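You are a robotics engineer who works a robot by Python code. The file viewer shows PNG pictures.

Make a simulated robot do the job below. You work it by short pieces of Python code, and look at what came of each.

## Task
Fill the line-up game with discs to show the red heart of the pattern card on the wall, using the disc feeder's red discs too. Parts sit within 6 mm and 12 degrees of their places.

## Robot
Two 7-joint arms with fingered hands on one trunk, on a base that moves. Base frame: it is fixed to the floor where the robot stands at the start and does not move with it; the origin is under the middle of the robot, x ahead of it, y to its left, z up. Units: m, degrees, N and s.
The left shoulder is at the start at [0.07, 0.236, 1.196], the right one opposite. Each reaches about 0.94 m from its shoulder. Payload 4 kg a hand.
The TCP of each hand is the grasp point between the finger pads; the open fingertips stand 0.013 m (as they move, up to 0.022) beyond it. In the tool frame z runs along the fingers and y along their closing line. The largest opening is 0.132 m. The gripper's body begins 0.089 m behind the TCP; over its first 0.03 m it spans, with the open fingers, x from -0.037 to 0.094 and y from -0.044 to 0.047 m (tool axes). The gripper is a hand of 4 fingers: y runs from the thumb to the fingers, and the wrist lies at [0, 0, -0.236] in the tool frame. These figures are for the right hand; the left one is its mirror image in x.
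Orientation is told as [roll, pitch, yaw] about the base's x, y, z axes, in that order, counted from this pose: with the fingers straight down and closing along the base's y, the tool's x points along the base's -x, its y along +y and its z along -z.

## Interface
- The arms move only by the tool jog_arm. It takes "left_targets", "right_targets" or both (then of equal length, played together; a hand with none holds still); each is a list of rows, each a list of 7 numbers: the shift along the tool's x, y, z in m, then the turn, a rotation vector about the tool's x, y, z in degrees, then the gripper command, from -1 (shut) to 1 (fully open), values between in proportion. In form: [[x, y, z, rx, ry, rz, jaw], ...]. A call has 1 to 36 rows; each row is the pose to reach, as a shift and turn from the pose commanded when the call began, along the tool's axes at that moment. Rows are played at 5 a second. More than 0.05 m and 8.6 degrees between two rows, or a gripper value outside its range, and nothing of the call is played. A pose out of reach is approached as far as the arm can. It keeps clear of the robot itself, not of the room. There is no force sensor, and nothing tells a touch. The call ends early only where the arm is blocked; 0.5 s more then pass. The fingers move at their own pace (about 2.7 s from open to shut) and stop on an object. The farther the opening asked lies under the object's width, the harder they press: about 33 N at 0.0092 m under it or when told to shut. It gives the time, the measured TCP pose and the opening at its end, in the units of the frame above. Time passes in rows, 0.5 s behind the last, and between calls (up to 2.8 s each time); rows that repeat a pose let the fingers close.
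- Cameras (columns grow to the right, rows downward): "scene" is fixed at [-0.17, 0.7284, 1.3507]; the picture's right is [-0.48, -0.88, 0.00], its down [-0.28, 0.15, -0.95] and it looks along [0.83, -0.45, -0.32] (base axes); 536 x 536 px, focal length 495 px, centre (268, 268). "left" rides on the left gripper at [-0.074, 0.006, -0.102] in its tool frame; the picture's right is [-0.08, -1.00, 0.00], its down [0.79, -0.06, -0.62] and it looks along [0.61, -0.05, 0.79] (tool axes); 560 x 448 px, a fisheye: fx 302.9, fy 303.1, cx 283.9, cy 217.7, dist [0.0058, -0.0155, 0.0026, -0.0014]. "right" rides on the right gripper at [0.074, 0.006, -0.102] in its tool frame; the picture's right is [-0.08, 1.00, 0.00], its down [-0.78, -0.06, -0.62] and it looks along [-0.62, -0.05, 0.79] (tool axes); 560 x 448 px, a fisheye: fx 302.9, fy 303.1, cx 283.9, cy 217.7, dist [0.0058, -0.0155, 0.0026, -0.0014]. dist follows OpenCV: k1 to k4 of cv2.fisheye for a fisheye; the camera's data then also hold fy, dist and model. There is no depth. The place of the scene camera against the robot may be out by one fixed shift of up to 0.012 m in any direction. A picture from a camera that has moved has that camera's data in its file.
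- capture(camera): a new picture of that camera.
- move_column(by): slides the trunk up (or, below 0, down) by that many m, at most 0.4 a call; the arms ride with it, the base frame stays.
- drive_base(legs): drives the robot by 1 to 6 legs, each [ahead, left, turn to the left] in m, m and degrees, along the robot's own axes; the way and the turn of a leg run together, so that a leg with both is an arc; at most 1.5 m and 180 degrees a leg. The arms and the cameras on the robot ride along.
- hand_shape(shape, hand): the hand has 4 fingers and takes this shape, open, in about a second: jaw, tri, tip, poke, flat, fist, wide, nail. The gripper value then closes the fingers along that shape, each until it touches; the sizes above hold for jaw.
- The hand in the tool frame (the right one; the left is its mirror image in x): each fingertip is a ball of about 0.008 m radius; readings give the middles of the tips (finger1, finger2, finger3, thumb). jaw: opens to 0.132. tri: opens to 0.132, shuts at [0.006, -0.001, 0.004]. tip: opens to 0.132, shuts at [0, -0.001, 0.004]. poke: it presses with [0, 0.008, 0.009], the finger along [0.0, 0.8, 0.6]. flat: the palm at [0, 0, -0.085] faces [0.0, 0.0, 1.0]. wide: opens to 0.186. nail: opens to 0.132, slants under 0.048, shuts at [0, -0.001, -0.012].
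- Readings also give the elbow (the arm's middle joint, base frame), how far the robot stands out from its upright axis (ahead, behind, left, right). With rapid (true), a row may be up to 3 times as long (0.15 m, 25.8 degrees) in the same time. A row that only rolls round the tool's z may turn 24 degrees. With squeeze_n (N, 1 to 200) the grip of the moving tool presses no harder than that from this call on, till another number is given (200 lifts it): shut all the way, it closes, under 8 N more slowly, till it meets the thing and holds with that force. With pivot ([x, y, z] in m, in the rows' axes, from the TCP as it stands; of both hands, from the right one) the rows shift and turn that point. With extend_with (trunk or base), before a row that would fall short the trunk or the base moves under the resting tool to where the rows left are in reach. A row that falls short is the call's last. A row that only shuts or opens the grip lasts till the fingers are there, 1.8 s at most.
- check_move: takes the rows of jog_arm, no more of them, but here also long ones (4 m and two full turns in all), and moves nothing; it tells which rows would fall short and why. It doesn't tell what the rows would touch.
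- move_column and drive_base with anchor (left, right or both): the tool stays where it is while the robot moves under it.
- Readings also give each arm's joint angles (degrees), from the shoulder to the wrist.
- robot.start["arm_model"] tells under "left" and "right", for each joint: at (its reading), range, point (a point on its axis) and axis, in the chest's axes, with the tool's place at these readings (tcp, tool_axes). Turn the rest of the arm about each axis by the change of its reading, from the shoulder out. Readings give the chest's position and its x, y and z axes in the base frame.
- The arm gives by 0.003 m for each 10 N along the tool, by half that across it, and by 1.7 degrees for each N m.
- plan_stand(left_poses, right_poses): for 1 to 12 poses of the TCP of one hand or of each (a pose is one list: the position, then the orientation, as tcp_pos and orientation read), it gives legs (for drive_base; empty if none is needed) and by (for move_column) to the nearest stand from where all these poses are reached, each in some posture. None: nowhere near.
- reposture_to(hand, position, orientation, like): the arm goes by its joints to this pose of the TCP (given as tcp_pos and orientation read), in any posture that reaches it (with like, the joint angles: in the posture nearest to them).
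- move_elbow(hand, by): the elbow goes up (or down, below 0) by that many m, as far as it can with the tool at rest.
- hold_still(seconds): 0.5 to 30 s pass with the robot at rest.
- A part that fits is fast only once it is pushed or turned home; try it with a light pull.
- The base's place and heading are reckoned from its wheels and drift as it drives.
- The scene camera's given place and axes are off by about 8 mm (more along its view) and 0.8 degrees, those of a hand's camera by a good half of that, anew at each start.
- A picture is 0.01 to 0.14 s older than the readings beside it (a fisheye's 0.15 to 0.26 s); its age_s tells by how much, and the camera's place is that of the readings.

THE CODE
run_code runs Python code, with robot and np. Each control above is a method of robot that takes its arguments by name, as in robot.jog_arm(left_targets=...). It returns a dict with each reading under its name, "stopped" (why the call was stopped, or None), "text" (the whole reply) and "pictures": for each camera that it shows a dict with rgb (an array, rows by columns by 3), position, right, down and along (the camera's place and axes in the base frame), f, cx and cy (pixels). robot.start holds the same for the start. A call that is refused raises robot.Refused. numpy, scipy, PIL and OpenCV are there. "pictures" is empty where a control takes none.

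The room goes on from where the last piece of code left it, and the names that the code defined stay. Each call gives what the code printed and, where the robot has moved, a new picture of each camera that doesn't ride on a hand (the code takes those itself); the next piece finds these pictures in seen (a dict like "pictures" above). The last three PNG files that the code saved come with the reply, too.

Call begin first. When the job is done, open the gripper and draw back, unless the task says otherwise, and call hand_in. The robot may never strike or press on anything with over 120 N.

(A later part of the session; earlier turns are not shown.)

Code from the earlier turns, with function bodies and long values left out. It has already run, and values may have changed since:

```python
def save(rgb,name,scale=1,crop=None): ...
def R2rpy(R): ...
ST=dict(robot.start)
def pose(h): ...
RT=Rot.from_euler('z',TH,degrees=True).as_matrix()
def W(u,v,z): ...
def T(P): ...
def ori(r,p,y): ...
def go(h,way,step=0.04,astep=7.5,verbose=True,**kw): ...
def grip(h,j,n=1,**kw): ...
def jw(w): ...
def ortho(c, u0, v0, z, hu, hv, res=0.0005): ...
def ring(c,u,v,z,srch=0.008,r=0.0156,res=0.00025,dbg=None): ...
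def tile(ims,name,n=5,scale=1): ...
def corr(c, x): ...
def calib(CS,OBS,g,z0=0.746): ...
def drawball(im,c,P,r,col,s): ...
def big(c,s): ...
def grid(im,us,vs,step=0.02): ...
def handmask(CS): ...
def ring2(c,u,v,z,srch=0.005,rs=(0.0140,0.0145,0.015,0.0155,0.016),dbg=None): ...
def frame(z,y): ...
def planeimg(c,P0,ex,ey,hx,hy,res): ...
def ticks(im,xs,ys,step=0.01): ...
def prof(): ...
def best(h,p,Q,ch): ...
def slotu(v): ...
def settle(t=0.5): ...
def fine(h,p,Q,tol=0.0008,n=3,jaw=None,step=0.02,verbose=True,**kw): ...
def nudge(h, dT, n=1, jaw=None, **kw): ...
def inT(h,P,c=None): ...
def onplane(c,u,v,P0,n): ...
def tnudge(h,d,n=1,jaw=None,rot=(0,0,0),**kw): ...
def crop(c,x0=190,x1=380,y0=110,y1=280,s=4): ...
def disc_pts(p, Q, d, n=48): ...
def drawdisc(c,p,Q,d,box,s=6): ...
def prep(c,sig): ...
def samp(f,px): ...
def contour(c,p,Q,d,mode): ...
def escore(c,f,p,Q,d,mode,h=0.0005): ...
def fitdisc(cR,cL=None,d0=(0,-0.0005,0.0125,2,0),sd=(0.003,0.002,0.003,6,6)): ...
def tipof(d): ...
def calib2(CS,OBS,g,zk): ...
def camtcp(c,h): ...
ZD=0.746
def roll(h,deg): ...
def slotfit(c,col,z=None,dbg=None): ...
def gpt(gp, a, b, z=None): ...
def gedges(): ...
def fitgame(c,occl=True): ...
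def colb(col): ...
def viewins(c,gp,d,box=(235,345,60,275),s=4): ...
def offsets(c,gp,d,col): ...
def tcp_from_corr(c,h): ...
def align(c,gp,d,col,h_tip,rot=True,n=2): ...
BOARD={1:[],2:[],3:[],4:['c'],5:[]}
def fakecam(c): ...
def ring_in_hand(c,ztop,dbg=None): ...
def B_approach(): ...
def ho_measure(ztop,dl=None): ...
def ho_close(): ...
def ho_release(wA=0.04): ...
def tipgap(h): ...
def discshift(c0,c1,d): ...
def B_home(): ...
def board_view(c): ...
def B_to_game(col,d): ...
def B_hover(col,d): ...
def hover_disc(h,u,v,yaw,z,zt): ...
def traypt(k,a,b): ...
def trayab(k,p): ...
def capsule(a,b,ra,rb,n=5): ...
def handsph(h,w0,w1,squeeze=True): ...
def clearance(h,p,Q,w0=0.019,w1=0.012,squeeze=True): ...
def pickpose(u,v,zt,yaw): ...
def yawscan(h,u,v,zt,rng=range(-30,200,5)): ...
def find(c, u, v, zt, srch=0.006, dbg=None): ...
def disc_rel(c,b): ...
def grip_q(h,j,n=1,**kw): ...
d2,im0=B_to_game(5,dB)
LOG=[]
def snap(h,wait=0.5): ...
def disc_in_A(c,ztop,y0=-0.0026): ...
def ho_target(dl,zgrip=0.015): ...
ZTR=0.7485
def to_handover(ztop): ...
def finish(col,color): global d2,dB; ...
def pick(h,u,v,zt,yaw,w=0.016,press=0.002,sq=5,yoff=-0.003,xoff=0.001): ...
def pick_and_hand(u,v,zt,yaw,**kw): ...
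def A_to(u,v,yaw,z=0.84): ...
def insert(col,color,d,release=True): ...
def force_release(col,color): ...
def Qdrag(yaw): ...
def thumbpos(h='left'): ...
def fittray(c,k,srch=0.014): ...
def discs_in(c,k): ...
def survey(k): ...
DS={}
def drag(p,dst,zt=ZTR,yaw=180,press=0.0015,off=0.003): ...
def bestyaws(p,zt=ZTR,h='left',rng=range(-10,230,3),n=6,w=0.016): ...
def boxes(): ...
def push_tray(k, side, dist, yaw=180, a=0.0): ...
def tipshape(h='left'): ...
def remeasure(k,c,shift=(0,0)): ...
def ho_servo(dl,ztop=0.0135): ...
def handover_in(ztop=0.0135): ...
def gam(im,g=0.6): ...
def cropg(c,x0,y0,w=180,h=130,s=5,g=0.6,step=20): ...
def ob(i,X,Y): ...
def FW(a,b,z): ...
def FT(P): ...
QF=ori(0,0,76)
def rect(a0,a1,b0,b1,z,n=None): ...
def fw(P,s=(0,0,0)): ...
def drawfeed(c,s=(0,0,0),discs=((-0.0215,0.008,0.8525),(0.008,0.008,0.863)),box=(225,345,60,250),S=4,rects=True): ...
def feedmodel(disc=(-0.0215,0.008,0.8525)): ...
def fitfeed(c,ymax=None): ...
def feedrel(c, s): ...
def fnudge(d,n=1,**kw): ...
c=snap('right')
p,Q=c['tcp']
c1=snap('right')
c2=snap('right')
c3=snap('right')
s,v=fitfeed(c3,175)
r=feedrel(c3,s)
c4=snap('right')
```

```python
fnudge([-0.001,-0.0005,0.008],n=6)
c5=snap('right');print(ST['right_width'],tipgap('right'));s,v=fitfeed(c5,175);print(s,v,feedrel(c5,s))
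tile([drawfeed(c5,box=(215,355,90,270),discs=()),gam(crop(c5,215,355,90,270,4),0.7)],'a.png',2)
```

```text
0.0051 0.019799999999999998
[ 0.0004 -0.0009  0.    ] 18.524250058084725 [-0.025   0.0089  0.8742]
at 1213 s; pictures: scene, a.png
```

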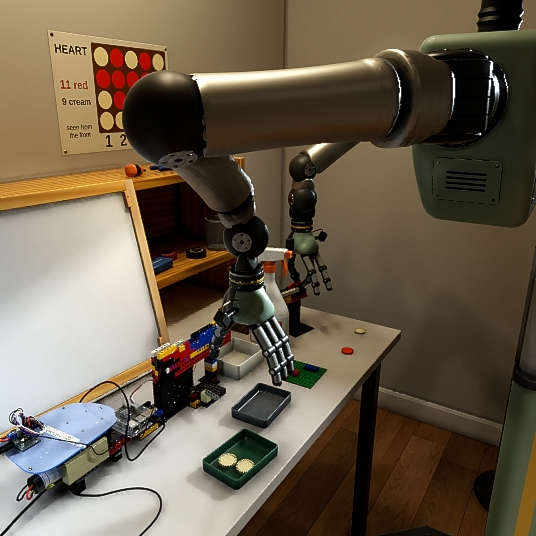

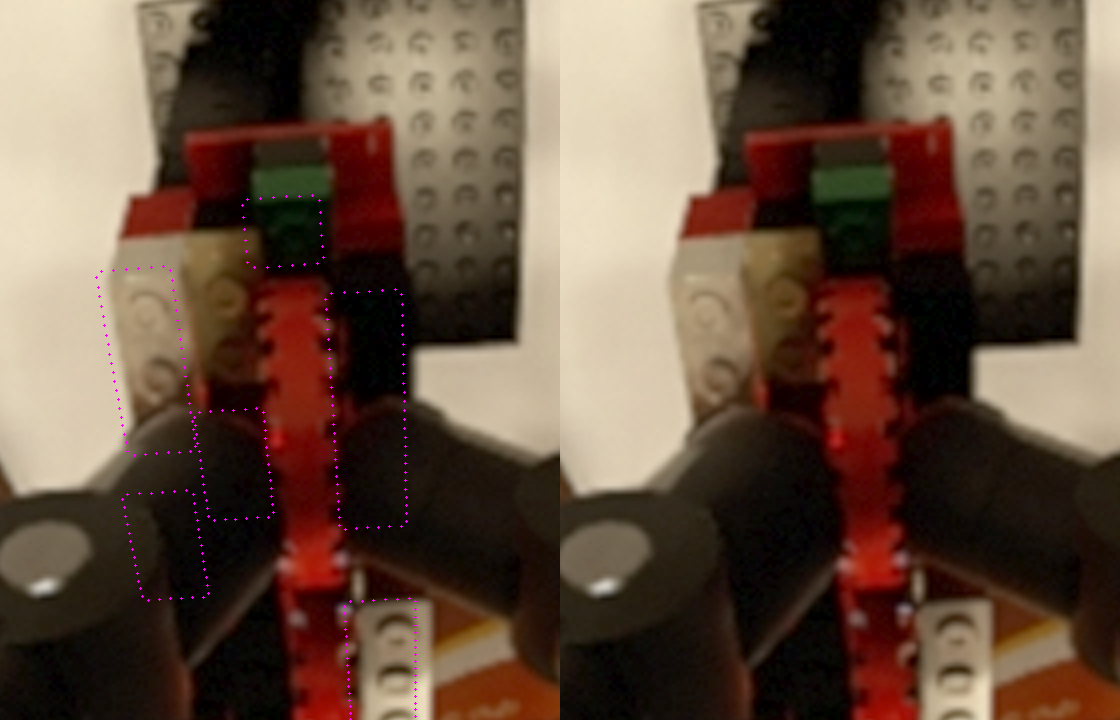

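```python
fnudge([-0.001,0,0.014],n=10)
c6=snap('right');print(ST['right_width'],tipgap('right'))
fnudge([-0.001,0,0.016],n=12)
c7=snap('right');print(ST['right_width'],tipgap('right'))
fnudge([0,0,0.02],n=5)
c8=snap('right');print(ST['right_width'],tipgap('right'))
tile([gam(crop(x,215,355,70,270,4),0.7) for x in (c6,c7,c8)],'a.png',3)
```

```text
0.0051 0.019799999999999998
0.0051 0.019799999999999998
0.0051 0.019799999999999998
at 1221 s; pictures: scene, a.png
```

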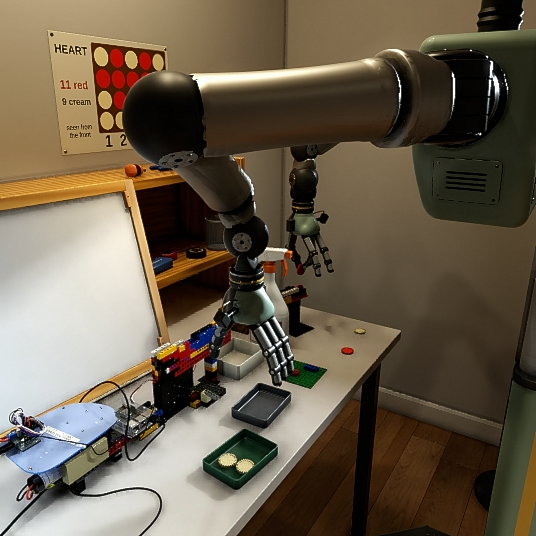

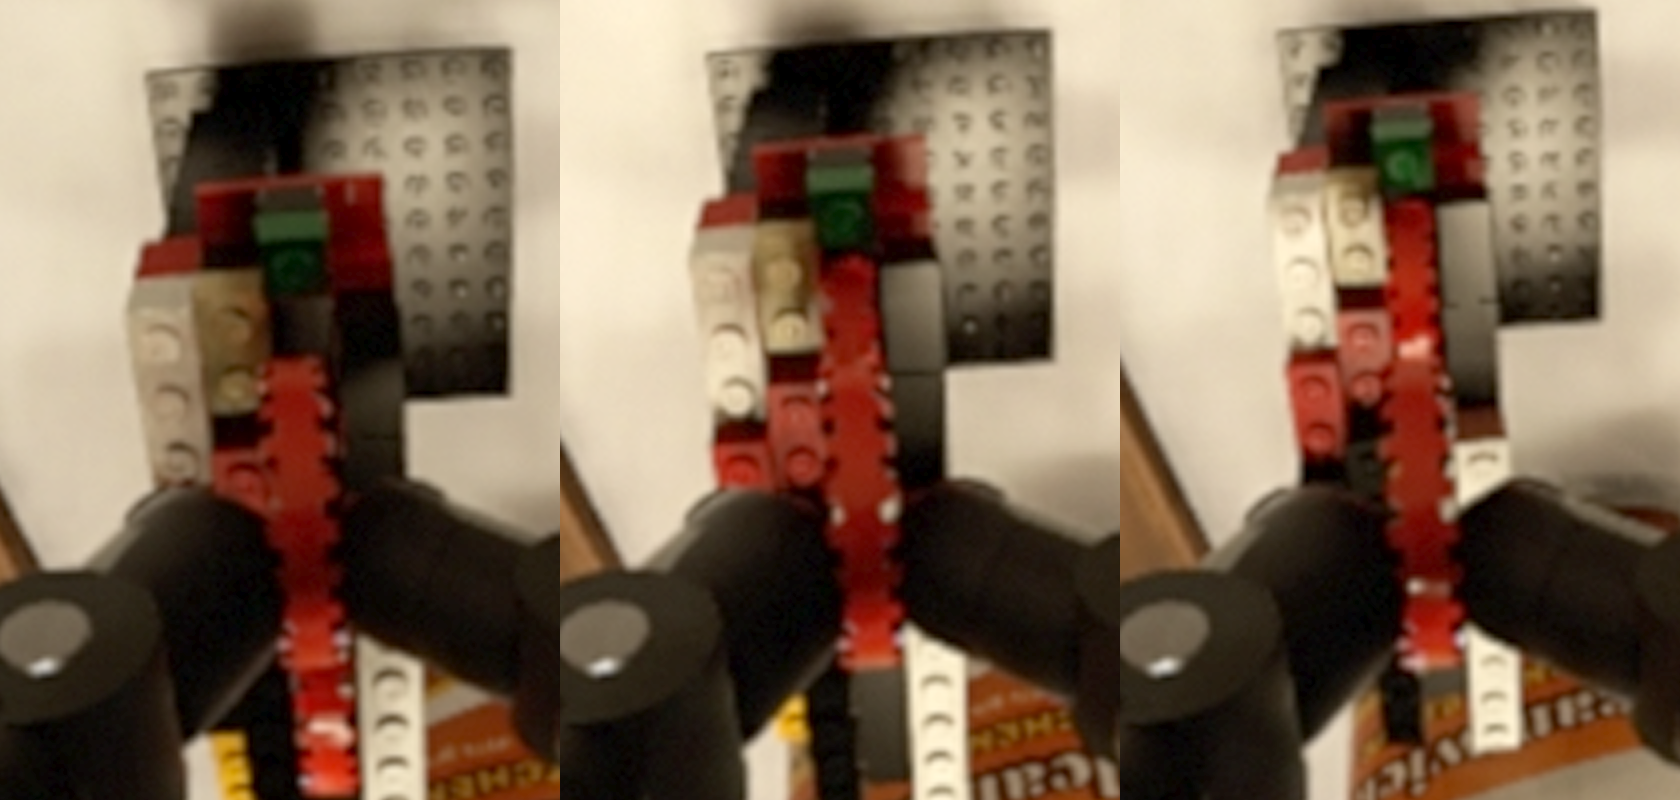

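```python
go('right',[(W(0.80,-0.45,0.98),QF),(W(0.70,-0.45,1.0),ori(0,0,40)),(W(0.68,-0.45,1.0),ori(0,0,0))])
c=snap('right',1.0);print(tipgap('right'))
dF,sv,_=fitdisc(c,None,d0=(-0.003,0.0005,0.015,2,0),sd=(0.002,0.002,0.002,4,3));print(dF,sv)
p,Q=c['tcp']
tile([gam(drawdisc(c,p,Q,dF,(215,355,110,260),5),0.7),gam(crop(c,215,355,110,260,5),0.7)],'a.png',2)
print(d2)
```

```text
right T [ 0.6797 -0.4505  0.9978] [ 0.   0.  -0.4] err [-0.3 -0.5 -2.2] 0.4 w 0.0051 q [ 104   53 -116  131  -73   -4   76] t 1224.4
0.019799999999999998
[-0.0013  0.001   0.0157  1.8832 -0.2435] 61.01009962419246
[ 0.0011 -0.0004  0.0144  2.7708  1.7107]
at 1225 s; pictures: scene, a.png
```

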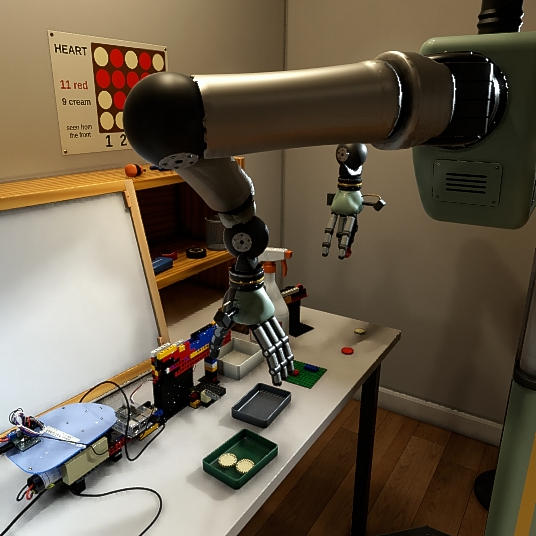

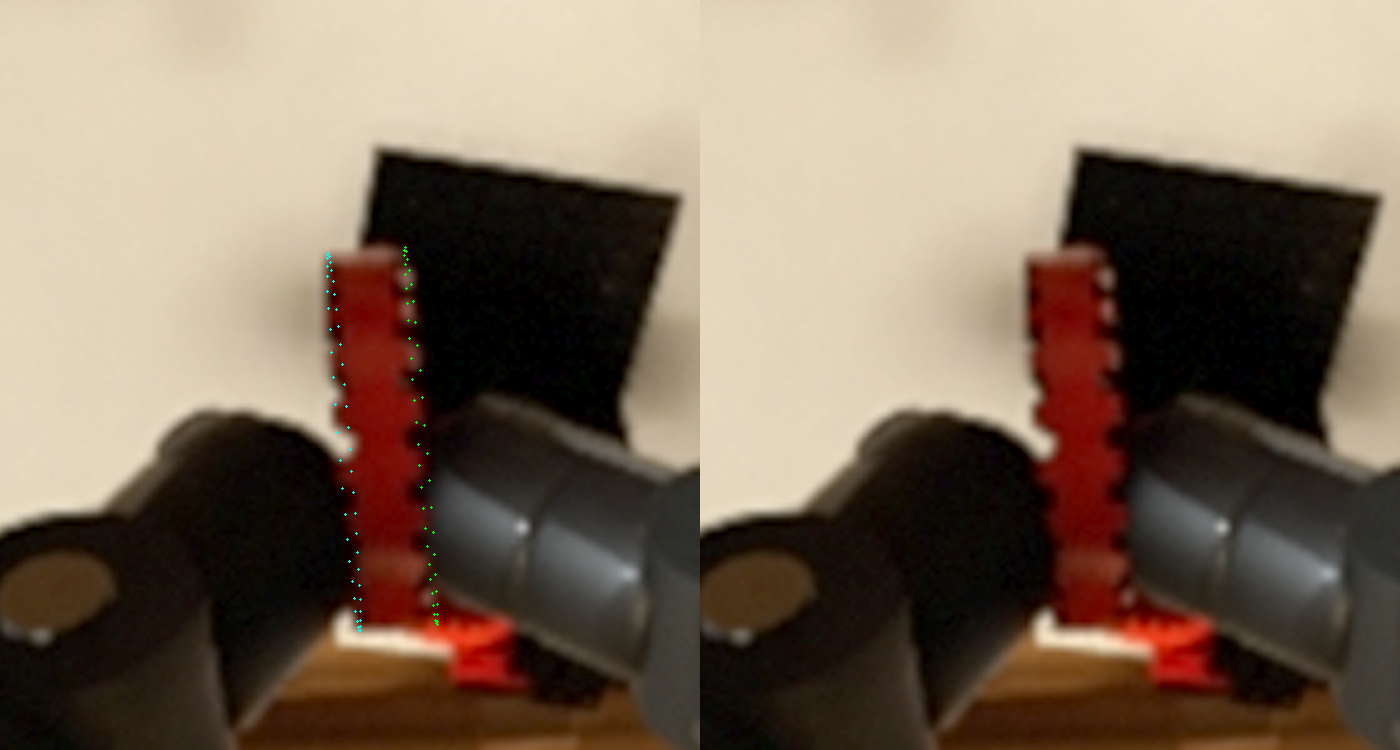

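```python
def feed_to_game(col,dF):
    go('right',[(W(0.76,-0.46,1.03),ori(0,0,-80)),(W(0.88,-0.46,1.02),ori(0,0,-91))],verbose=False)
    d2,im0=B_hover(col,dF-np.array([0,-0.0003,0,2,0]))
    ok,im=insert(col,'r',d2);im=np.hstack([im0,im])
    if ok:
        bv=B_home();im=np.hstack([im,np.vstack([bv,np.zeros((645-400,550,3),np.uint8)])])
    save(im,'c.png',0.8);print(BOARD);return ok,d2
ok,d2=feed_to_game(5,dF)
```

```text
refit [-0.0015  0.0006  0.0163  2.3081  0.0591] 50 tip [-0.0015 -0.0001  0.0323]
right T [ 0.9479 -0.4967  0.9731] [  0.2   0.1 -91.1] err [-1.  -0.7 -0.6] 0.4 w 0.0051 q [  96   27 -121   62  -67   18  128] t 1232.6
hover [ 0.9511 -0.4237 -1.0548] [-1.6 -2.5 15.4] [-2.3 -0.2]
above [0.6 1.3 2.9] [0.3 0. ]
above [-0.2 -1.   1.6] [0.2 0.1]
tip in [-0.1  0.5 -3.5] (0.97, 0.0, 0.0)
in [ -1.2   0.3 -11.4] [0.2 0.1] shift (0.86, 0.0, 0.0)
{1: ['c', 'c', 'r'], 2: ['c', 'r', 'r'], 3: ['r', 'r', 'r'], 4: ['c', 'r'], 5: ['c', 'c', 'r']}
at 1248 s; pictures: scene, c.png
```

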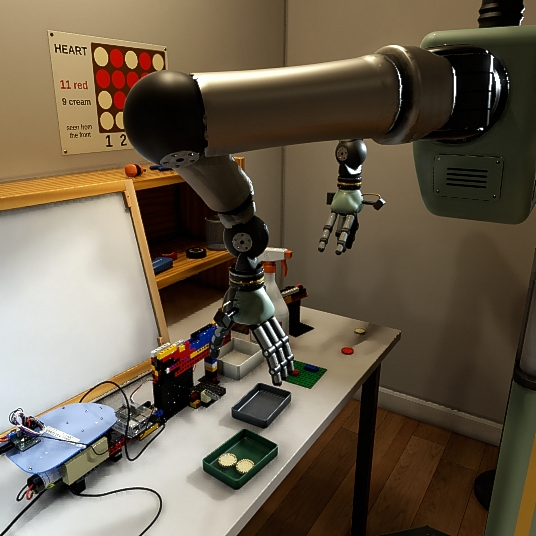

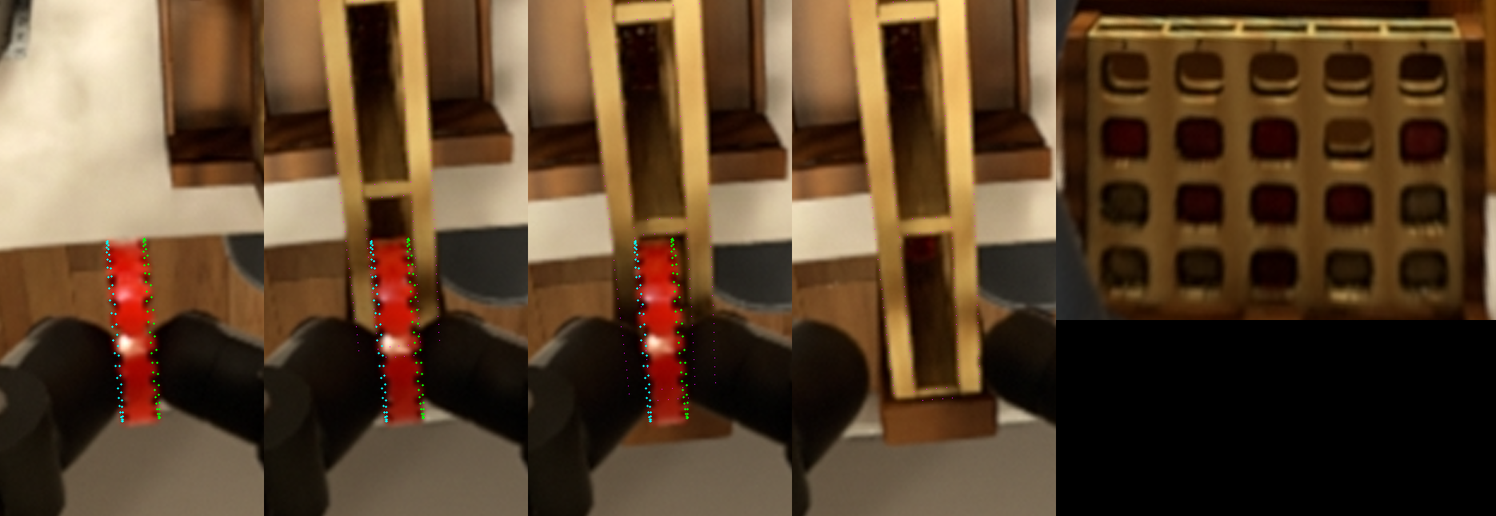

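```python
go('right',[(W(0.72,-0.45,1.0),ori(0,0,50),jw(0.03)),(FW(-0.024,0.007,0.96),QF),(FW(-0.024,0.007,0.897),QF,jw(0.03))],squeeze_n=8)
c=snap('right');s,v=fitfeed(c);r=feedrel(c,s);print(s,v,r);im0=drawfeed(c,s,box=(215,355,90,270),discs=((-0.0215,0.008,0.8525),))
grip_q('right',jw(0.013),n=2)
fnudge([-0.024-r[0],0.0078-r[1],0.8845-r[2]],n=3)
c=snap('right');s,v=fitfeed(c,185);r=feedrel(c,s);print(s,v,r,ST['right_fingertips'],R2rpy(RT.T@c['tcp'][1]))
tile([im0,drawfeed(c,s,box=(215,355,90,270),discs=((-0.0215,0.008,0.8525),)),gam(crop(c,215,355,90,270,4),0.7)],'a.png',3)
```

```text
right T [ 0.8075 -0.4451  0.8993] [ 0.2 -0.1 75.9] err [-1.7  1.9  2.3] 0.2 w 0.0316 q [  93   37 -123   96  -58   -1  -18] t 1250.8
[-0.0004 -0.0003  0.    ] 93.35315589383245 [-0.0228  0.008   0.8994]
[ 0.     -0.0006  0.    ] 38.340979656577105 [-0.0239  0.0092  0.8826] [[0.0228, 0.1029, -0.0121], [0.0004, 0.0142, 0.0054], [-0.023, 0.1017, -0.0113], [0.0, -0.0162, 0.0037]] [ 0.0246 -0.075  75.9329]
at 1254 s; pictures: scene, a.png
```

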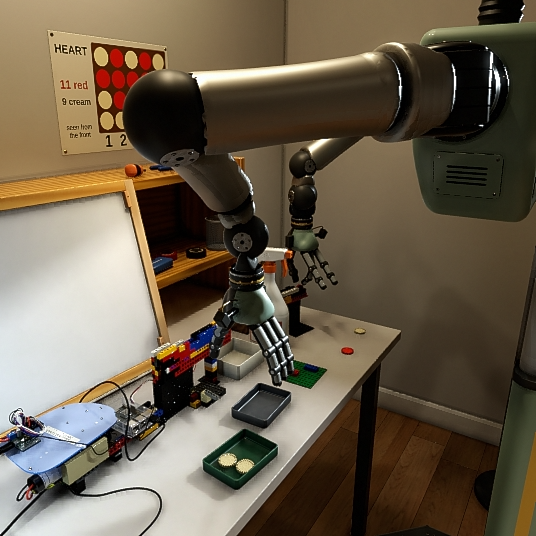

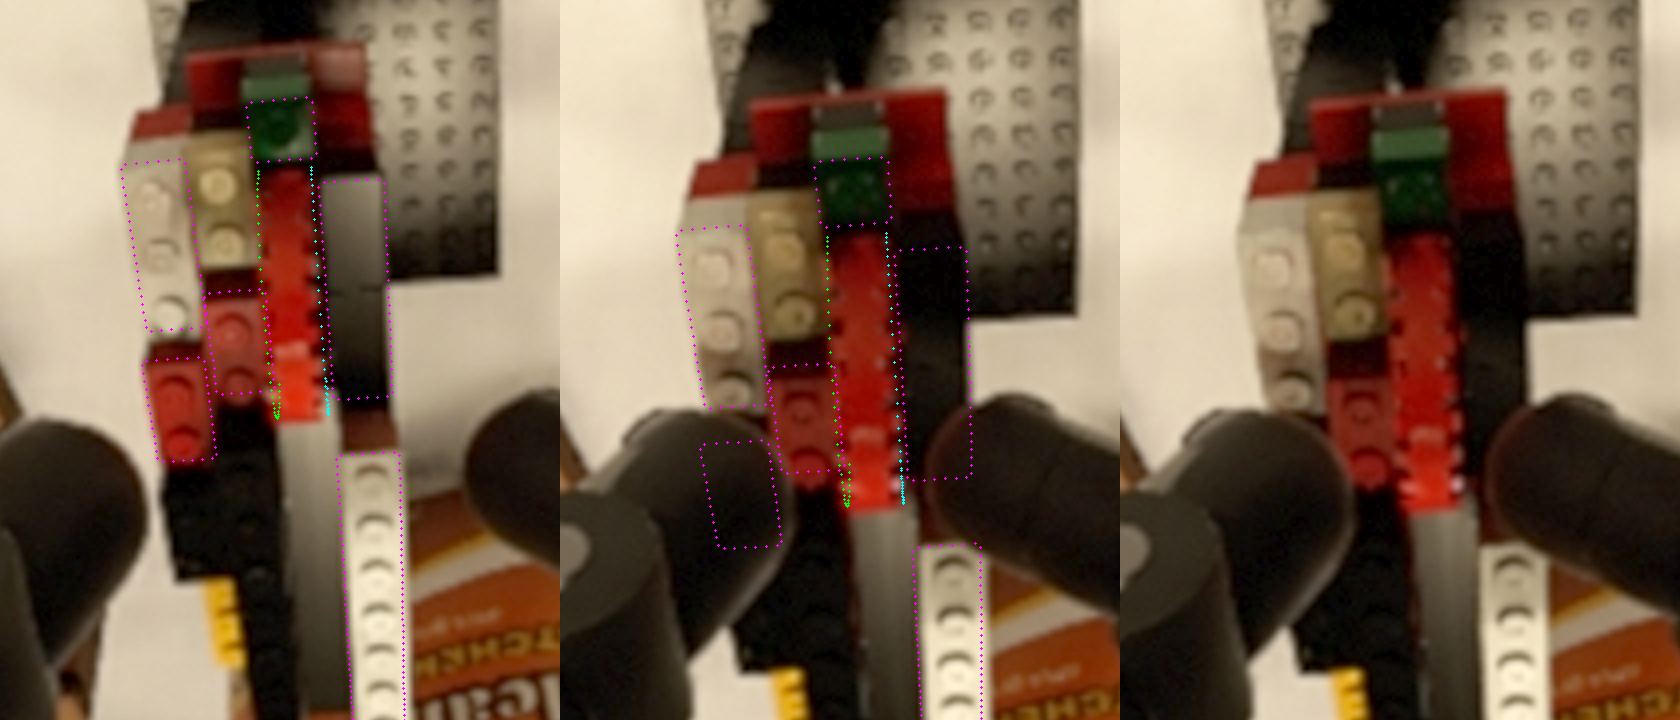

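```python
fnudge([-0.024-r[0],0.0080-r[1],0.874-r[2]],n=3)
c1=snap('right');s,v=fitfeed(c1,175);r=feedrel(c1,s);print(s,v,r,pose('right')[0][2])
fnudge([np.clip(-0.024-r[0],-.001,.001),np.clip(0.0078-r[1],-.0015,.0015),0.8672-(r[2]+pose('right')[0][2])/2],n=4)
c2=snap('right');s,v=fitfeed(c2,175);r=feedrel(c2,s);print(s,v,r,pose('right')[0][2],ST['right_fingertips'])
tile([gam(crop(c3,215,355,90,270,4),0.7),drawfeed(c2,s,box=(215,355,90,270),discs=((-0.0215,0.008,0.8525),)),gam(crop(c2,215,355,90,270,4),0.7)],'a.png',3)
```

```text
[ 0.002  -0.0009  0.    ] 22.160335950180887 [-0.0251  0.0076  0.8747] 0.8743
[ 0.0008 -0.0009  0.    ] 16.218828777968884 [-0.0237  0.0084  0.8682] 0.8683 [[0.0228, 0.1029, -0.0121], [0.0004, 0.0142, 0.0054], [-0.023, 0.1017, -0.0113], [-0.0002, -0.0157, 0.0031]]
at 1257 s; pictures: scene, a.png
```

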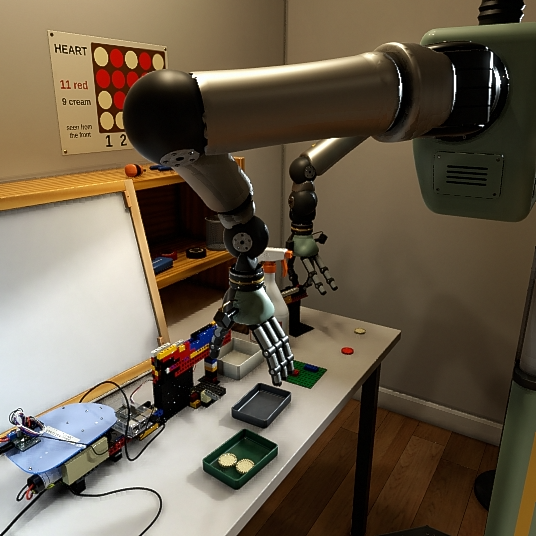

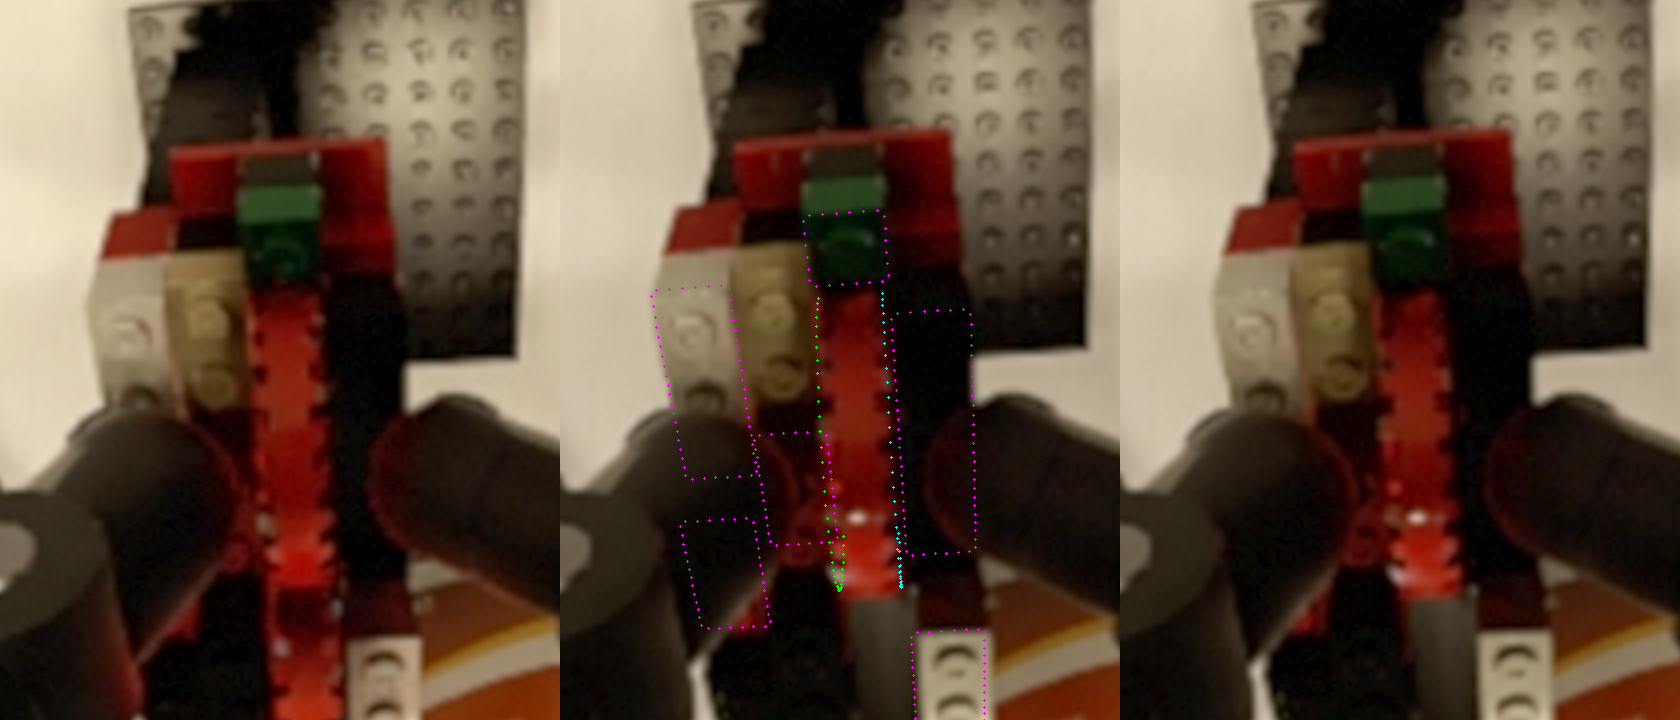

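```python
fnudge([0,-0.0004,-0.0005],n=1)
grip('right',-1,n=2,squeeze_n=8)
c4=snap('right');print(ST['right_width'],tipgap('right'))
assert tipgap('right')>0.0175
fnudge([-0.0005,-0.0003,0.008],n=6)
c5=snap('right');print(ST['right_width'],tipgap('right'));s,v=fitfeed(c5,175);print(s,v,feedrel(c5,s))
assert tipgap('right')>0.0175 and np.abs(s).max()<0.003
fnudge([-0.001,0,0.016],n=8);fnudge([0,0,0.03],n=5)
c6=snap('right');print(ST['right_width'],tipgap('right'));s,v=fitfeed(c6,175);print(s,v)
tile([gam(crop(x,215,355,70,270,4),0.7) for x in (c4,c5,c6)],'a.png',3)
```

```text
grip -1 0.0044 [[0.0236, 0.0952, -0.0058], [0.0001, 0.0087, 0.0052], [-0.0223, 0.0926, -0.0049], [0.0007, -0.0099, 0.0032]] None
0.0045 0.0186
0.0037 0.0186
[ 0.002  -0.0021  0.    ] 20.00196464844048 [-0.0256  0.0085  0.8757]
0.0037 0.019799999999999998
[-0.0004 -0.0009  0.    ] 56.182948858290914
at 1266 s; pictures: scene, a.png
```

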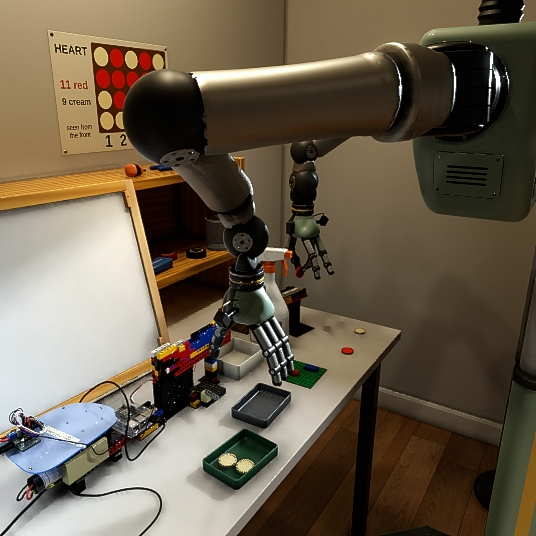

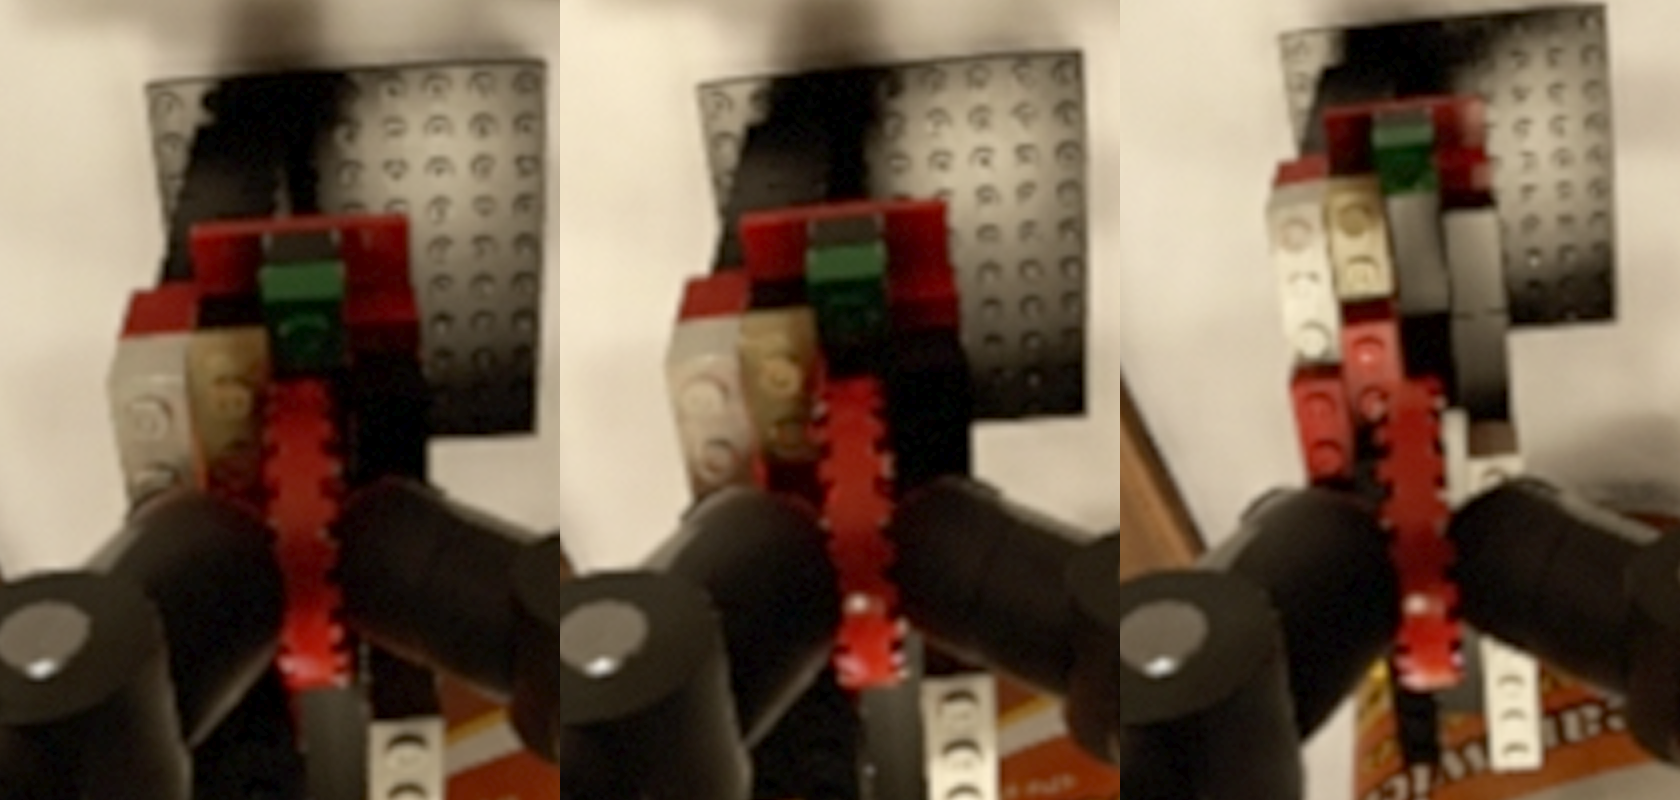

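```python
go('right',[(W(0.80,-0.45,0.98),QF),(W(0.70,-0.45,1.0),ori(0,0,40)),(W(0.68,-0.47,1.0),ori(0,0,-15))])
c=snap('right',1.0);print(tipgap('right'))
dF,sv,_=fitdisc(c,None,d0=(-0.003,0.0005,0.0145,2,0),sd=(0.002,0.002,0.002,4,3));print(dF,sv)
p,Q=c['tcp']
tile([gam(drawdisc(c,p,Q,dF,(215,355,110,260),5),0.7),gam(crop(c,215,355,110,260,5),0.7)],'a.png',2,0.7)
```

```text
right T [ 0.6797 -0.47    1.0019] [ -0.1   0.1 -14.7] err [-0.3 -0.   1.9] 0.3 w 0.0036 q [ 104   56 -117  131  -74   -4   86] t 1269.1
0.019799999999999998
[-0.0043  0.0002  0.0159  3.2352  0.2819] 61.486587020905084
at 1270 s; pictures: scene, a.png
```

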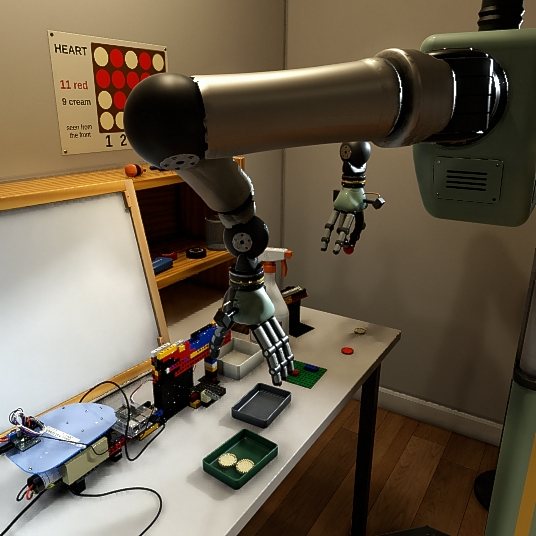

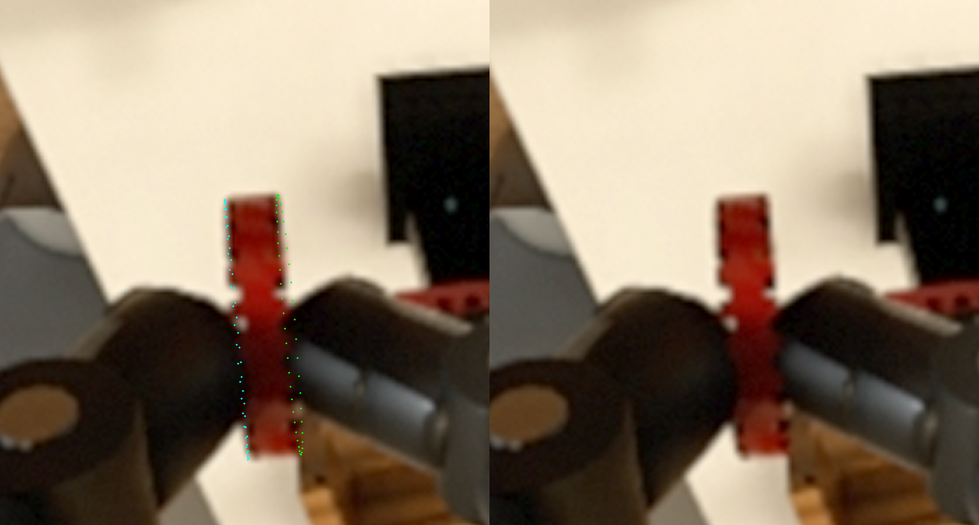

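```python
ok,d2=feed_to_game(4,dF)
```

```text
refit [-0.0041  0.      0.0168  3.4224 -0.2984] 50 tip [-0.0041 -0.0009  0.0328]
right T [ 0.9498 -0.4598  0.9745] [  0.1  -0.2 -90.9] err [ 0.2 -0.4  0.6] 0.1 w 0.0033 q [  96   23 -121   62  -67   18  131] t 1276.1
hover [ 0.9508 -0.4225 -1.039 ] [ 0.1 -4.9 16.7] [-3.3  0.4]
above [-0.1  1.1  0.1] [ 0.  -0.1]
above [-0.2  0.9  3.7] [ 0.  -0.1]
tip in [-0.  -1.5 -6. ] (0.95, 0.0, 0.0)
in [-0.5 -0.6 -9.7] [ 0.2 -0.2] shift (0.92, 0.0, 0.0)
{1: ['c', 'c', 'r'], 2: ['c', 'r', 'r'], 3: ['r', 'r', 'r'], 4: ['c', 'r', 'r'], 5: ['c', 'c', 'r']}
at 1290 s; pictures: scene, c.png
```

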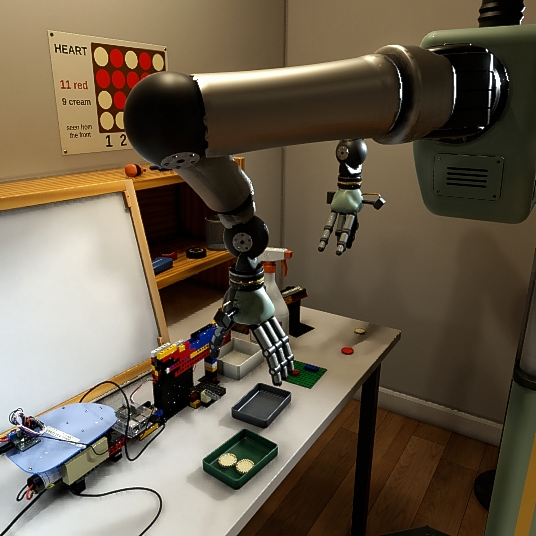

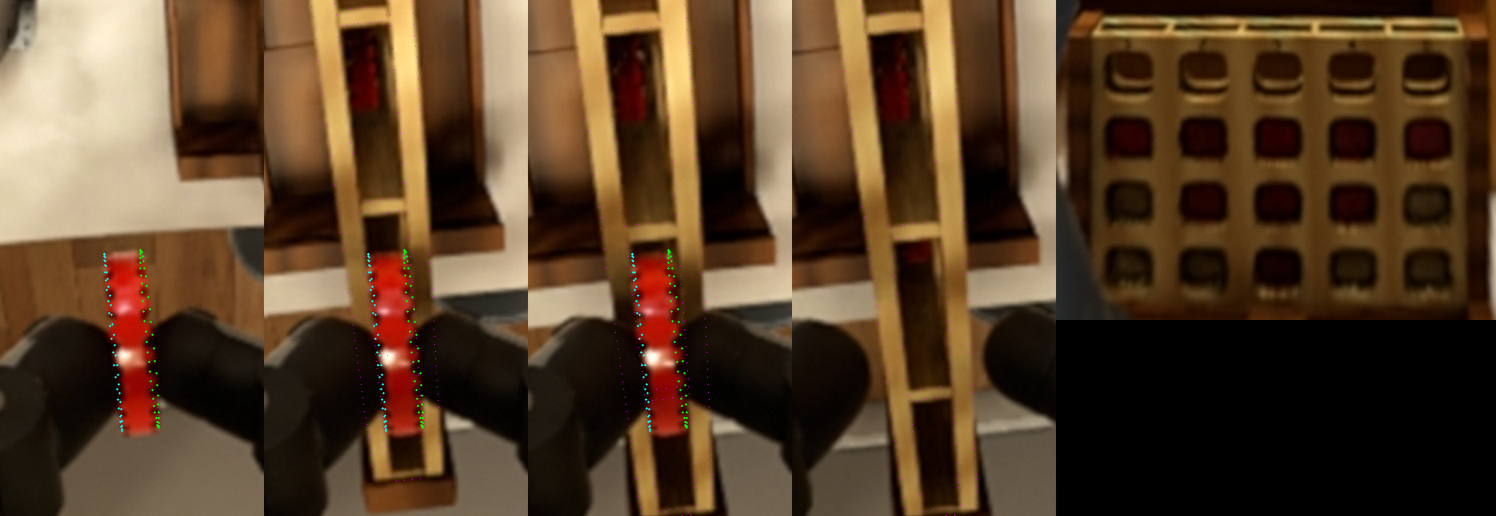

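```python
print(DS)
tipshape('left')
for p in DS['c']: print(p,bestyaws(p,n=4))
```

```text
{'r': [array([ 0.6995, -0.0266,  0.7485])], 'c': [array([0.6158, 0.1285, 0.7485]), array([0.6515, 0.132 , 0.7485])]}
[0.6158 0.1285 0.7485] [(164, 0.007, 'trayc', 'idle'), (2, 0.0065, 'trayc', 'finger'), (-1, 0.0063, 'trayc', 'finger'), (-10, 0.0062, 'trayc', 'finger')]
[0.6515 0.132  0.7485] [(20, 0.0034, 'trayc', 'finger'), (23, 0.0032, 'trayc', 'thumb'), (17, 0.0029, 'trayc', 'finger'), (14, 0.0024, 'trayc', 'finger')]
at 1293 s; pictures: scene
```

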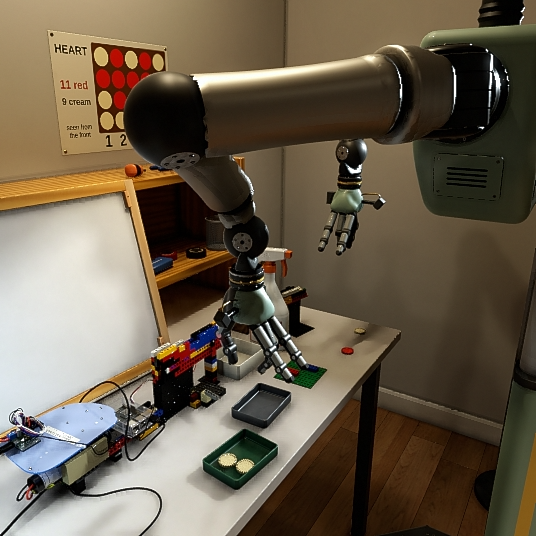

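```python
ok=pick_and_hand(0.6158,0.1285,ZTR,164)
```

```text
clearance (0.007, 'trayc', 'idle')
far [0.6156 0.1283 0.7485] [0.45, 0.18, array([0.8, 0. ])]
near [0.6145 0.1287 0.7485] [0.42, 0.26, array([ 0.8, -0.1])] in tool [ 0.0024 -0.0026  0.0372]
above [-0.0002 -0.002   0.0211] 19.2 z 0.7663 w 0.0163
down z 0.7623 0.7617 w 0.0167
closed 0.0099 0.032 lifted 0.012 0.0299
picked True
left T [ 0.662  -0.1089  0.8905] [ 0.  45.  89.9] err [ 2.  -0.7 -1.3] 0.1 w 0.0001 q [  67   61 -113  117  -22    4  -48] t 1312.4
Traceback (most recent call last):
  File "code132", line 1, in <module>
    ok=pick_and_hand(0.6158,0.1285,ZTR,164)
  File "code71", line 27, in pick_and_hand
    im1,im3=handover_in();im4=ho_close();print(tipgap('right'))
            ~~~~~~~~~~~^^
  File "code97", line 14, in handover_in
    to_handover(ztop);assert 0.0265<tipgap('left')<0.045
                             ^^^^^^^^^^^^^^^^^^^^^^^^^^^
AssertionError
at 1312 s; pictures: scene, a.png
```

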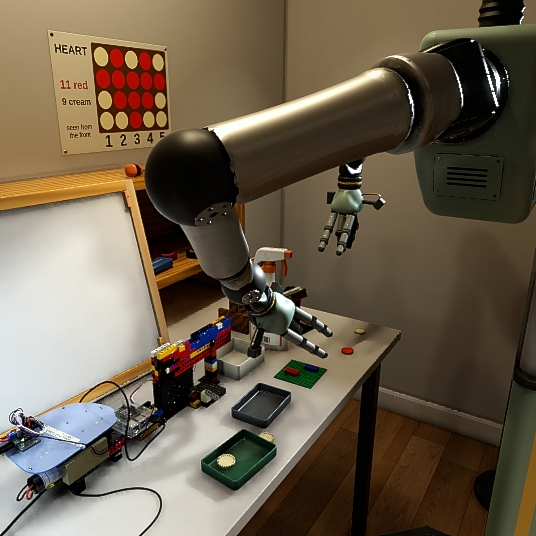

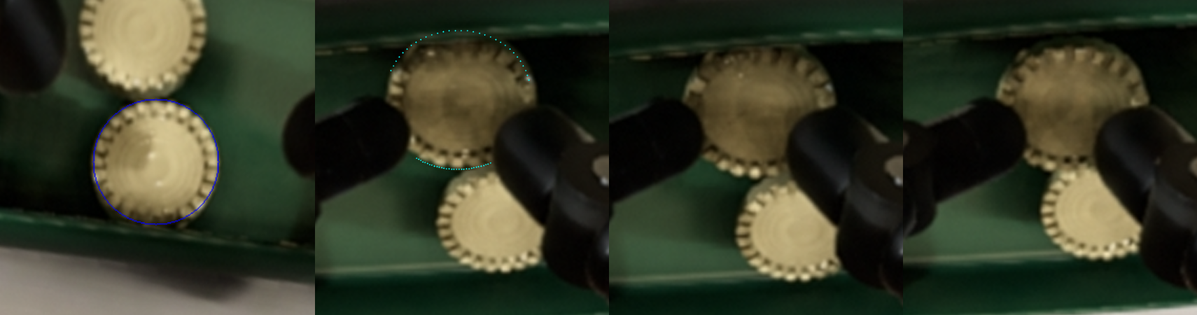

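```python
go('left',[(W(0.655,-0.06,0.88),ori(0,0,90),jw(0.044)),(W(0.60,0.03,0.85),ori(0,0,90))])
c=snap('left')
im,us,vs=ortho(c,0.63,0.06,ZD,0.11,0.14,0.0003)
save(grid(im,us,vs),'a.png');save(c['rgb'],'b.png',1.5)
```

```text
left T [0.5973 0.0316 0.8539] [ 0.   0.2 90.1] err [-2.7  1.6  3.9] 0.2 w 0.0425 q [  78   53 -123  128  -58  -31  -20] t 1314.8
at 1315 s; pictures: scene, a.png, b.png
```

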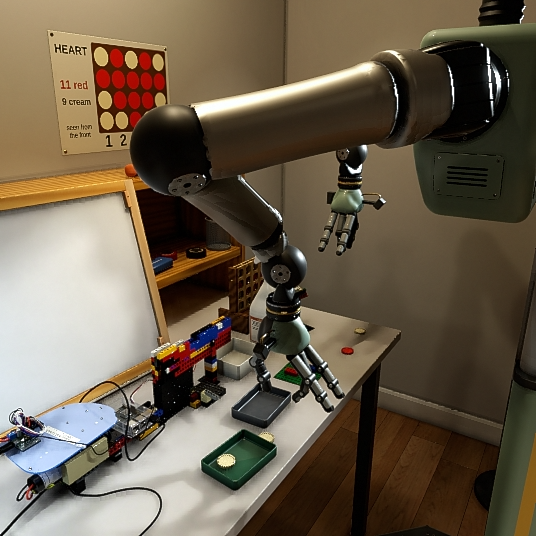

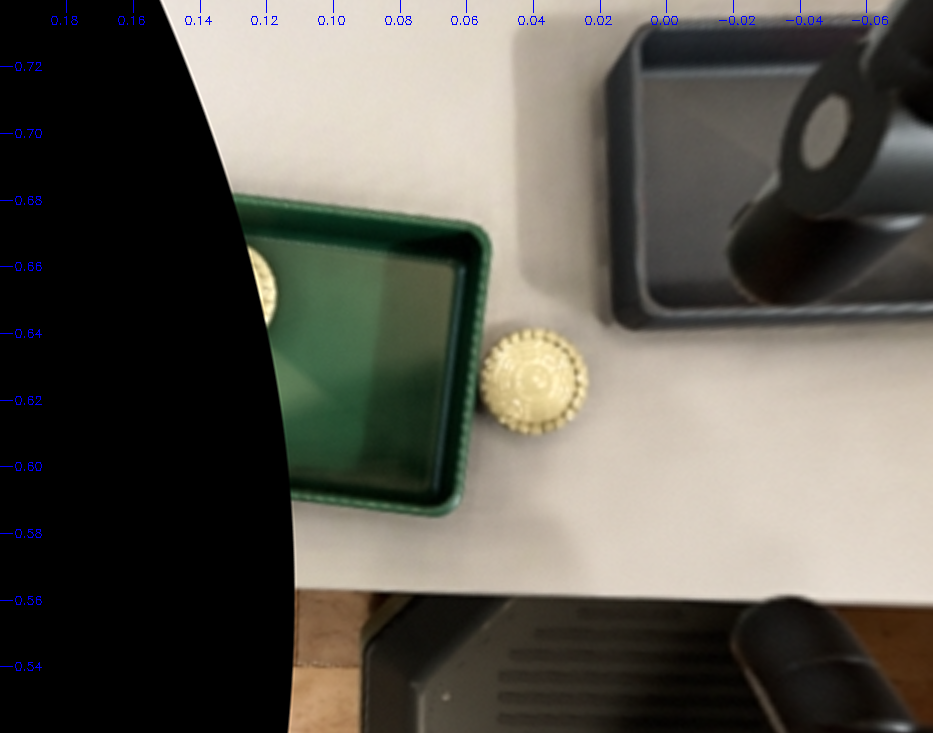

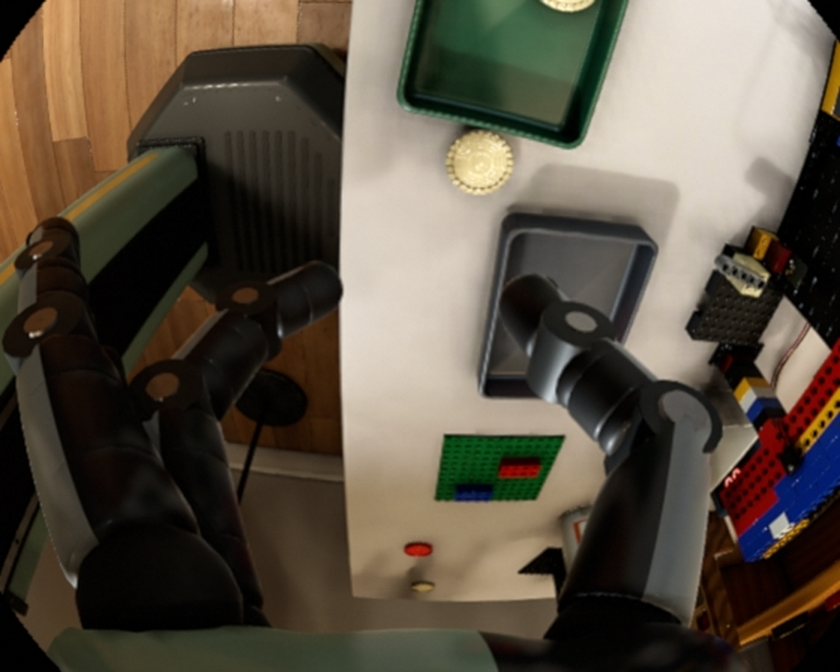

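```python
L=[x for x in LOG if x['hand']=='left'];print(len(L))
ims=[]
for x in L[-6:-1]:
    z=x['tcp'][0][2];print(T(x['tcp'][0]),x['tips'])
for x,zt in ((L[-4],L[-4]['tcp'][0][2]-ZTR),(L[-3],0.0135),(L[-2],0.0135)):
    dl,sv,im=disc_in_A(x,zt,y0=-0.003);print(dl,sv);ims.append(im)
tile(ims,'a.png',3)
b,*r=find(c,0.6255,0.0395,ZD);print(b,r);print(bestyaws(b,zt=ZD,w=0.018))
```

```text
22
[0.6156 0.1291 0.81  ] [[-0.0227  0.1034 -0.0115]
 [ 0.0001  0.0299  0.0043]
 [ 0.0225  0.1019 -0.0106]
 [ 0.0002 -0.0321  0.0026]]
[0.6114 0.1268 0.7856] [[-0.0227  0.1034 -0.0115]
 [ 0.0001  0.0299  0.0043]
 [ 0.0225  0.1019 -0.0106]
 [ 0.0002 -0.0321  0.0026]]
[0.6162 0.1255 0.7662] [[-0.0225  0.099  -0.0088]
 [ 0.0002  0.0168  0.0055]
 [ 0.0232  0.1023 -0.0124]
 [-0.0002 -0.0167  0.0031]]
[0.6159 0.1244 0.7617] [[-0.0225  0.099  -0.0088]
 [ 0.0002  0.0168  0.0055]
 [ 0.0232  0.1023 -0.0124]
 [-0.0002 -0.0167  0.0031]]
[0.6152 0.1235 0.772 ] [[-0.023   0.0928 -0.0027]
 [ 0.0004  0.0101  0.0048]
 [ 0.0232  0.0834  0.0012]
 [ 0.0005 -0.0198  0.0042]]
[-0.0002 -0.002   0.021 ] 19.120408696598474
[-0.0007 -0.0027  0.0168] 17.73737533092499
[-0.0025 -0.0062  0.0168] 12.899008197254606
[0.6256 0.0398 0.746 ] [0.22, 0.44, array([-0.8,  1.8])]
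[(83, 0.0089, 'trayc', 'thumb'), (80, 0.0086, 'trayc', 'finger'), (86, 0.0078, 'trayc', 'thumb'), (77, 0.0071, 'trayc', 'finger'), (89, 0.0066, 'trayc', 'thumb'), (74, 0.0055, 'trayc', 'finger')]
at 1315 s; pictures: a.png
```

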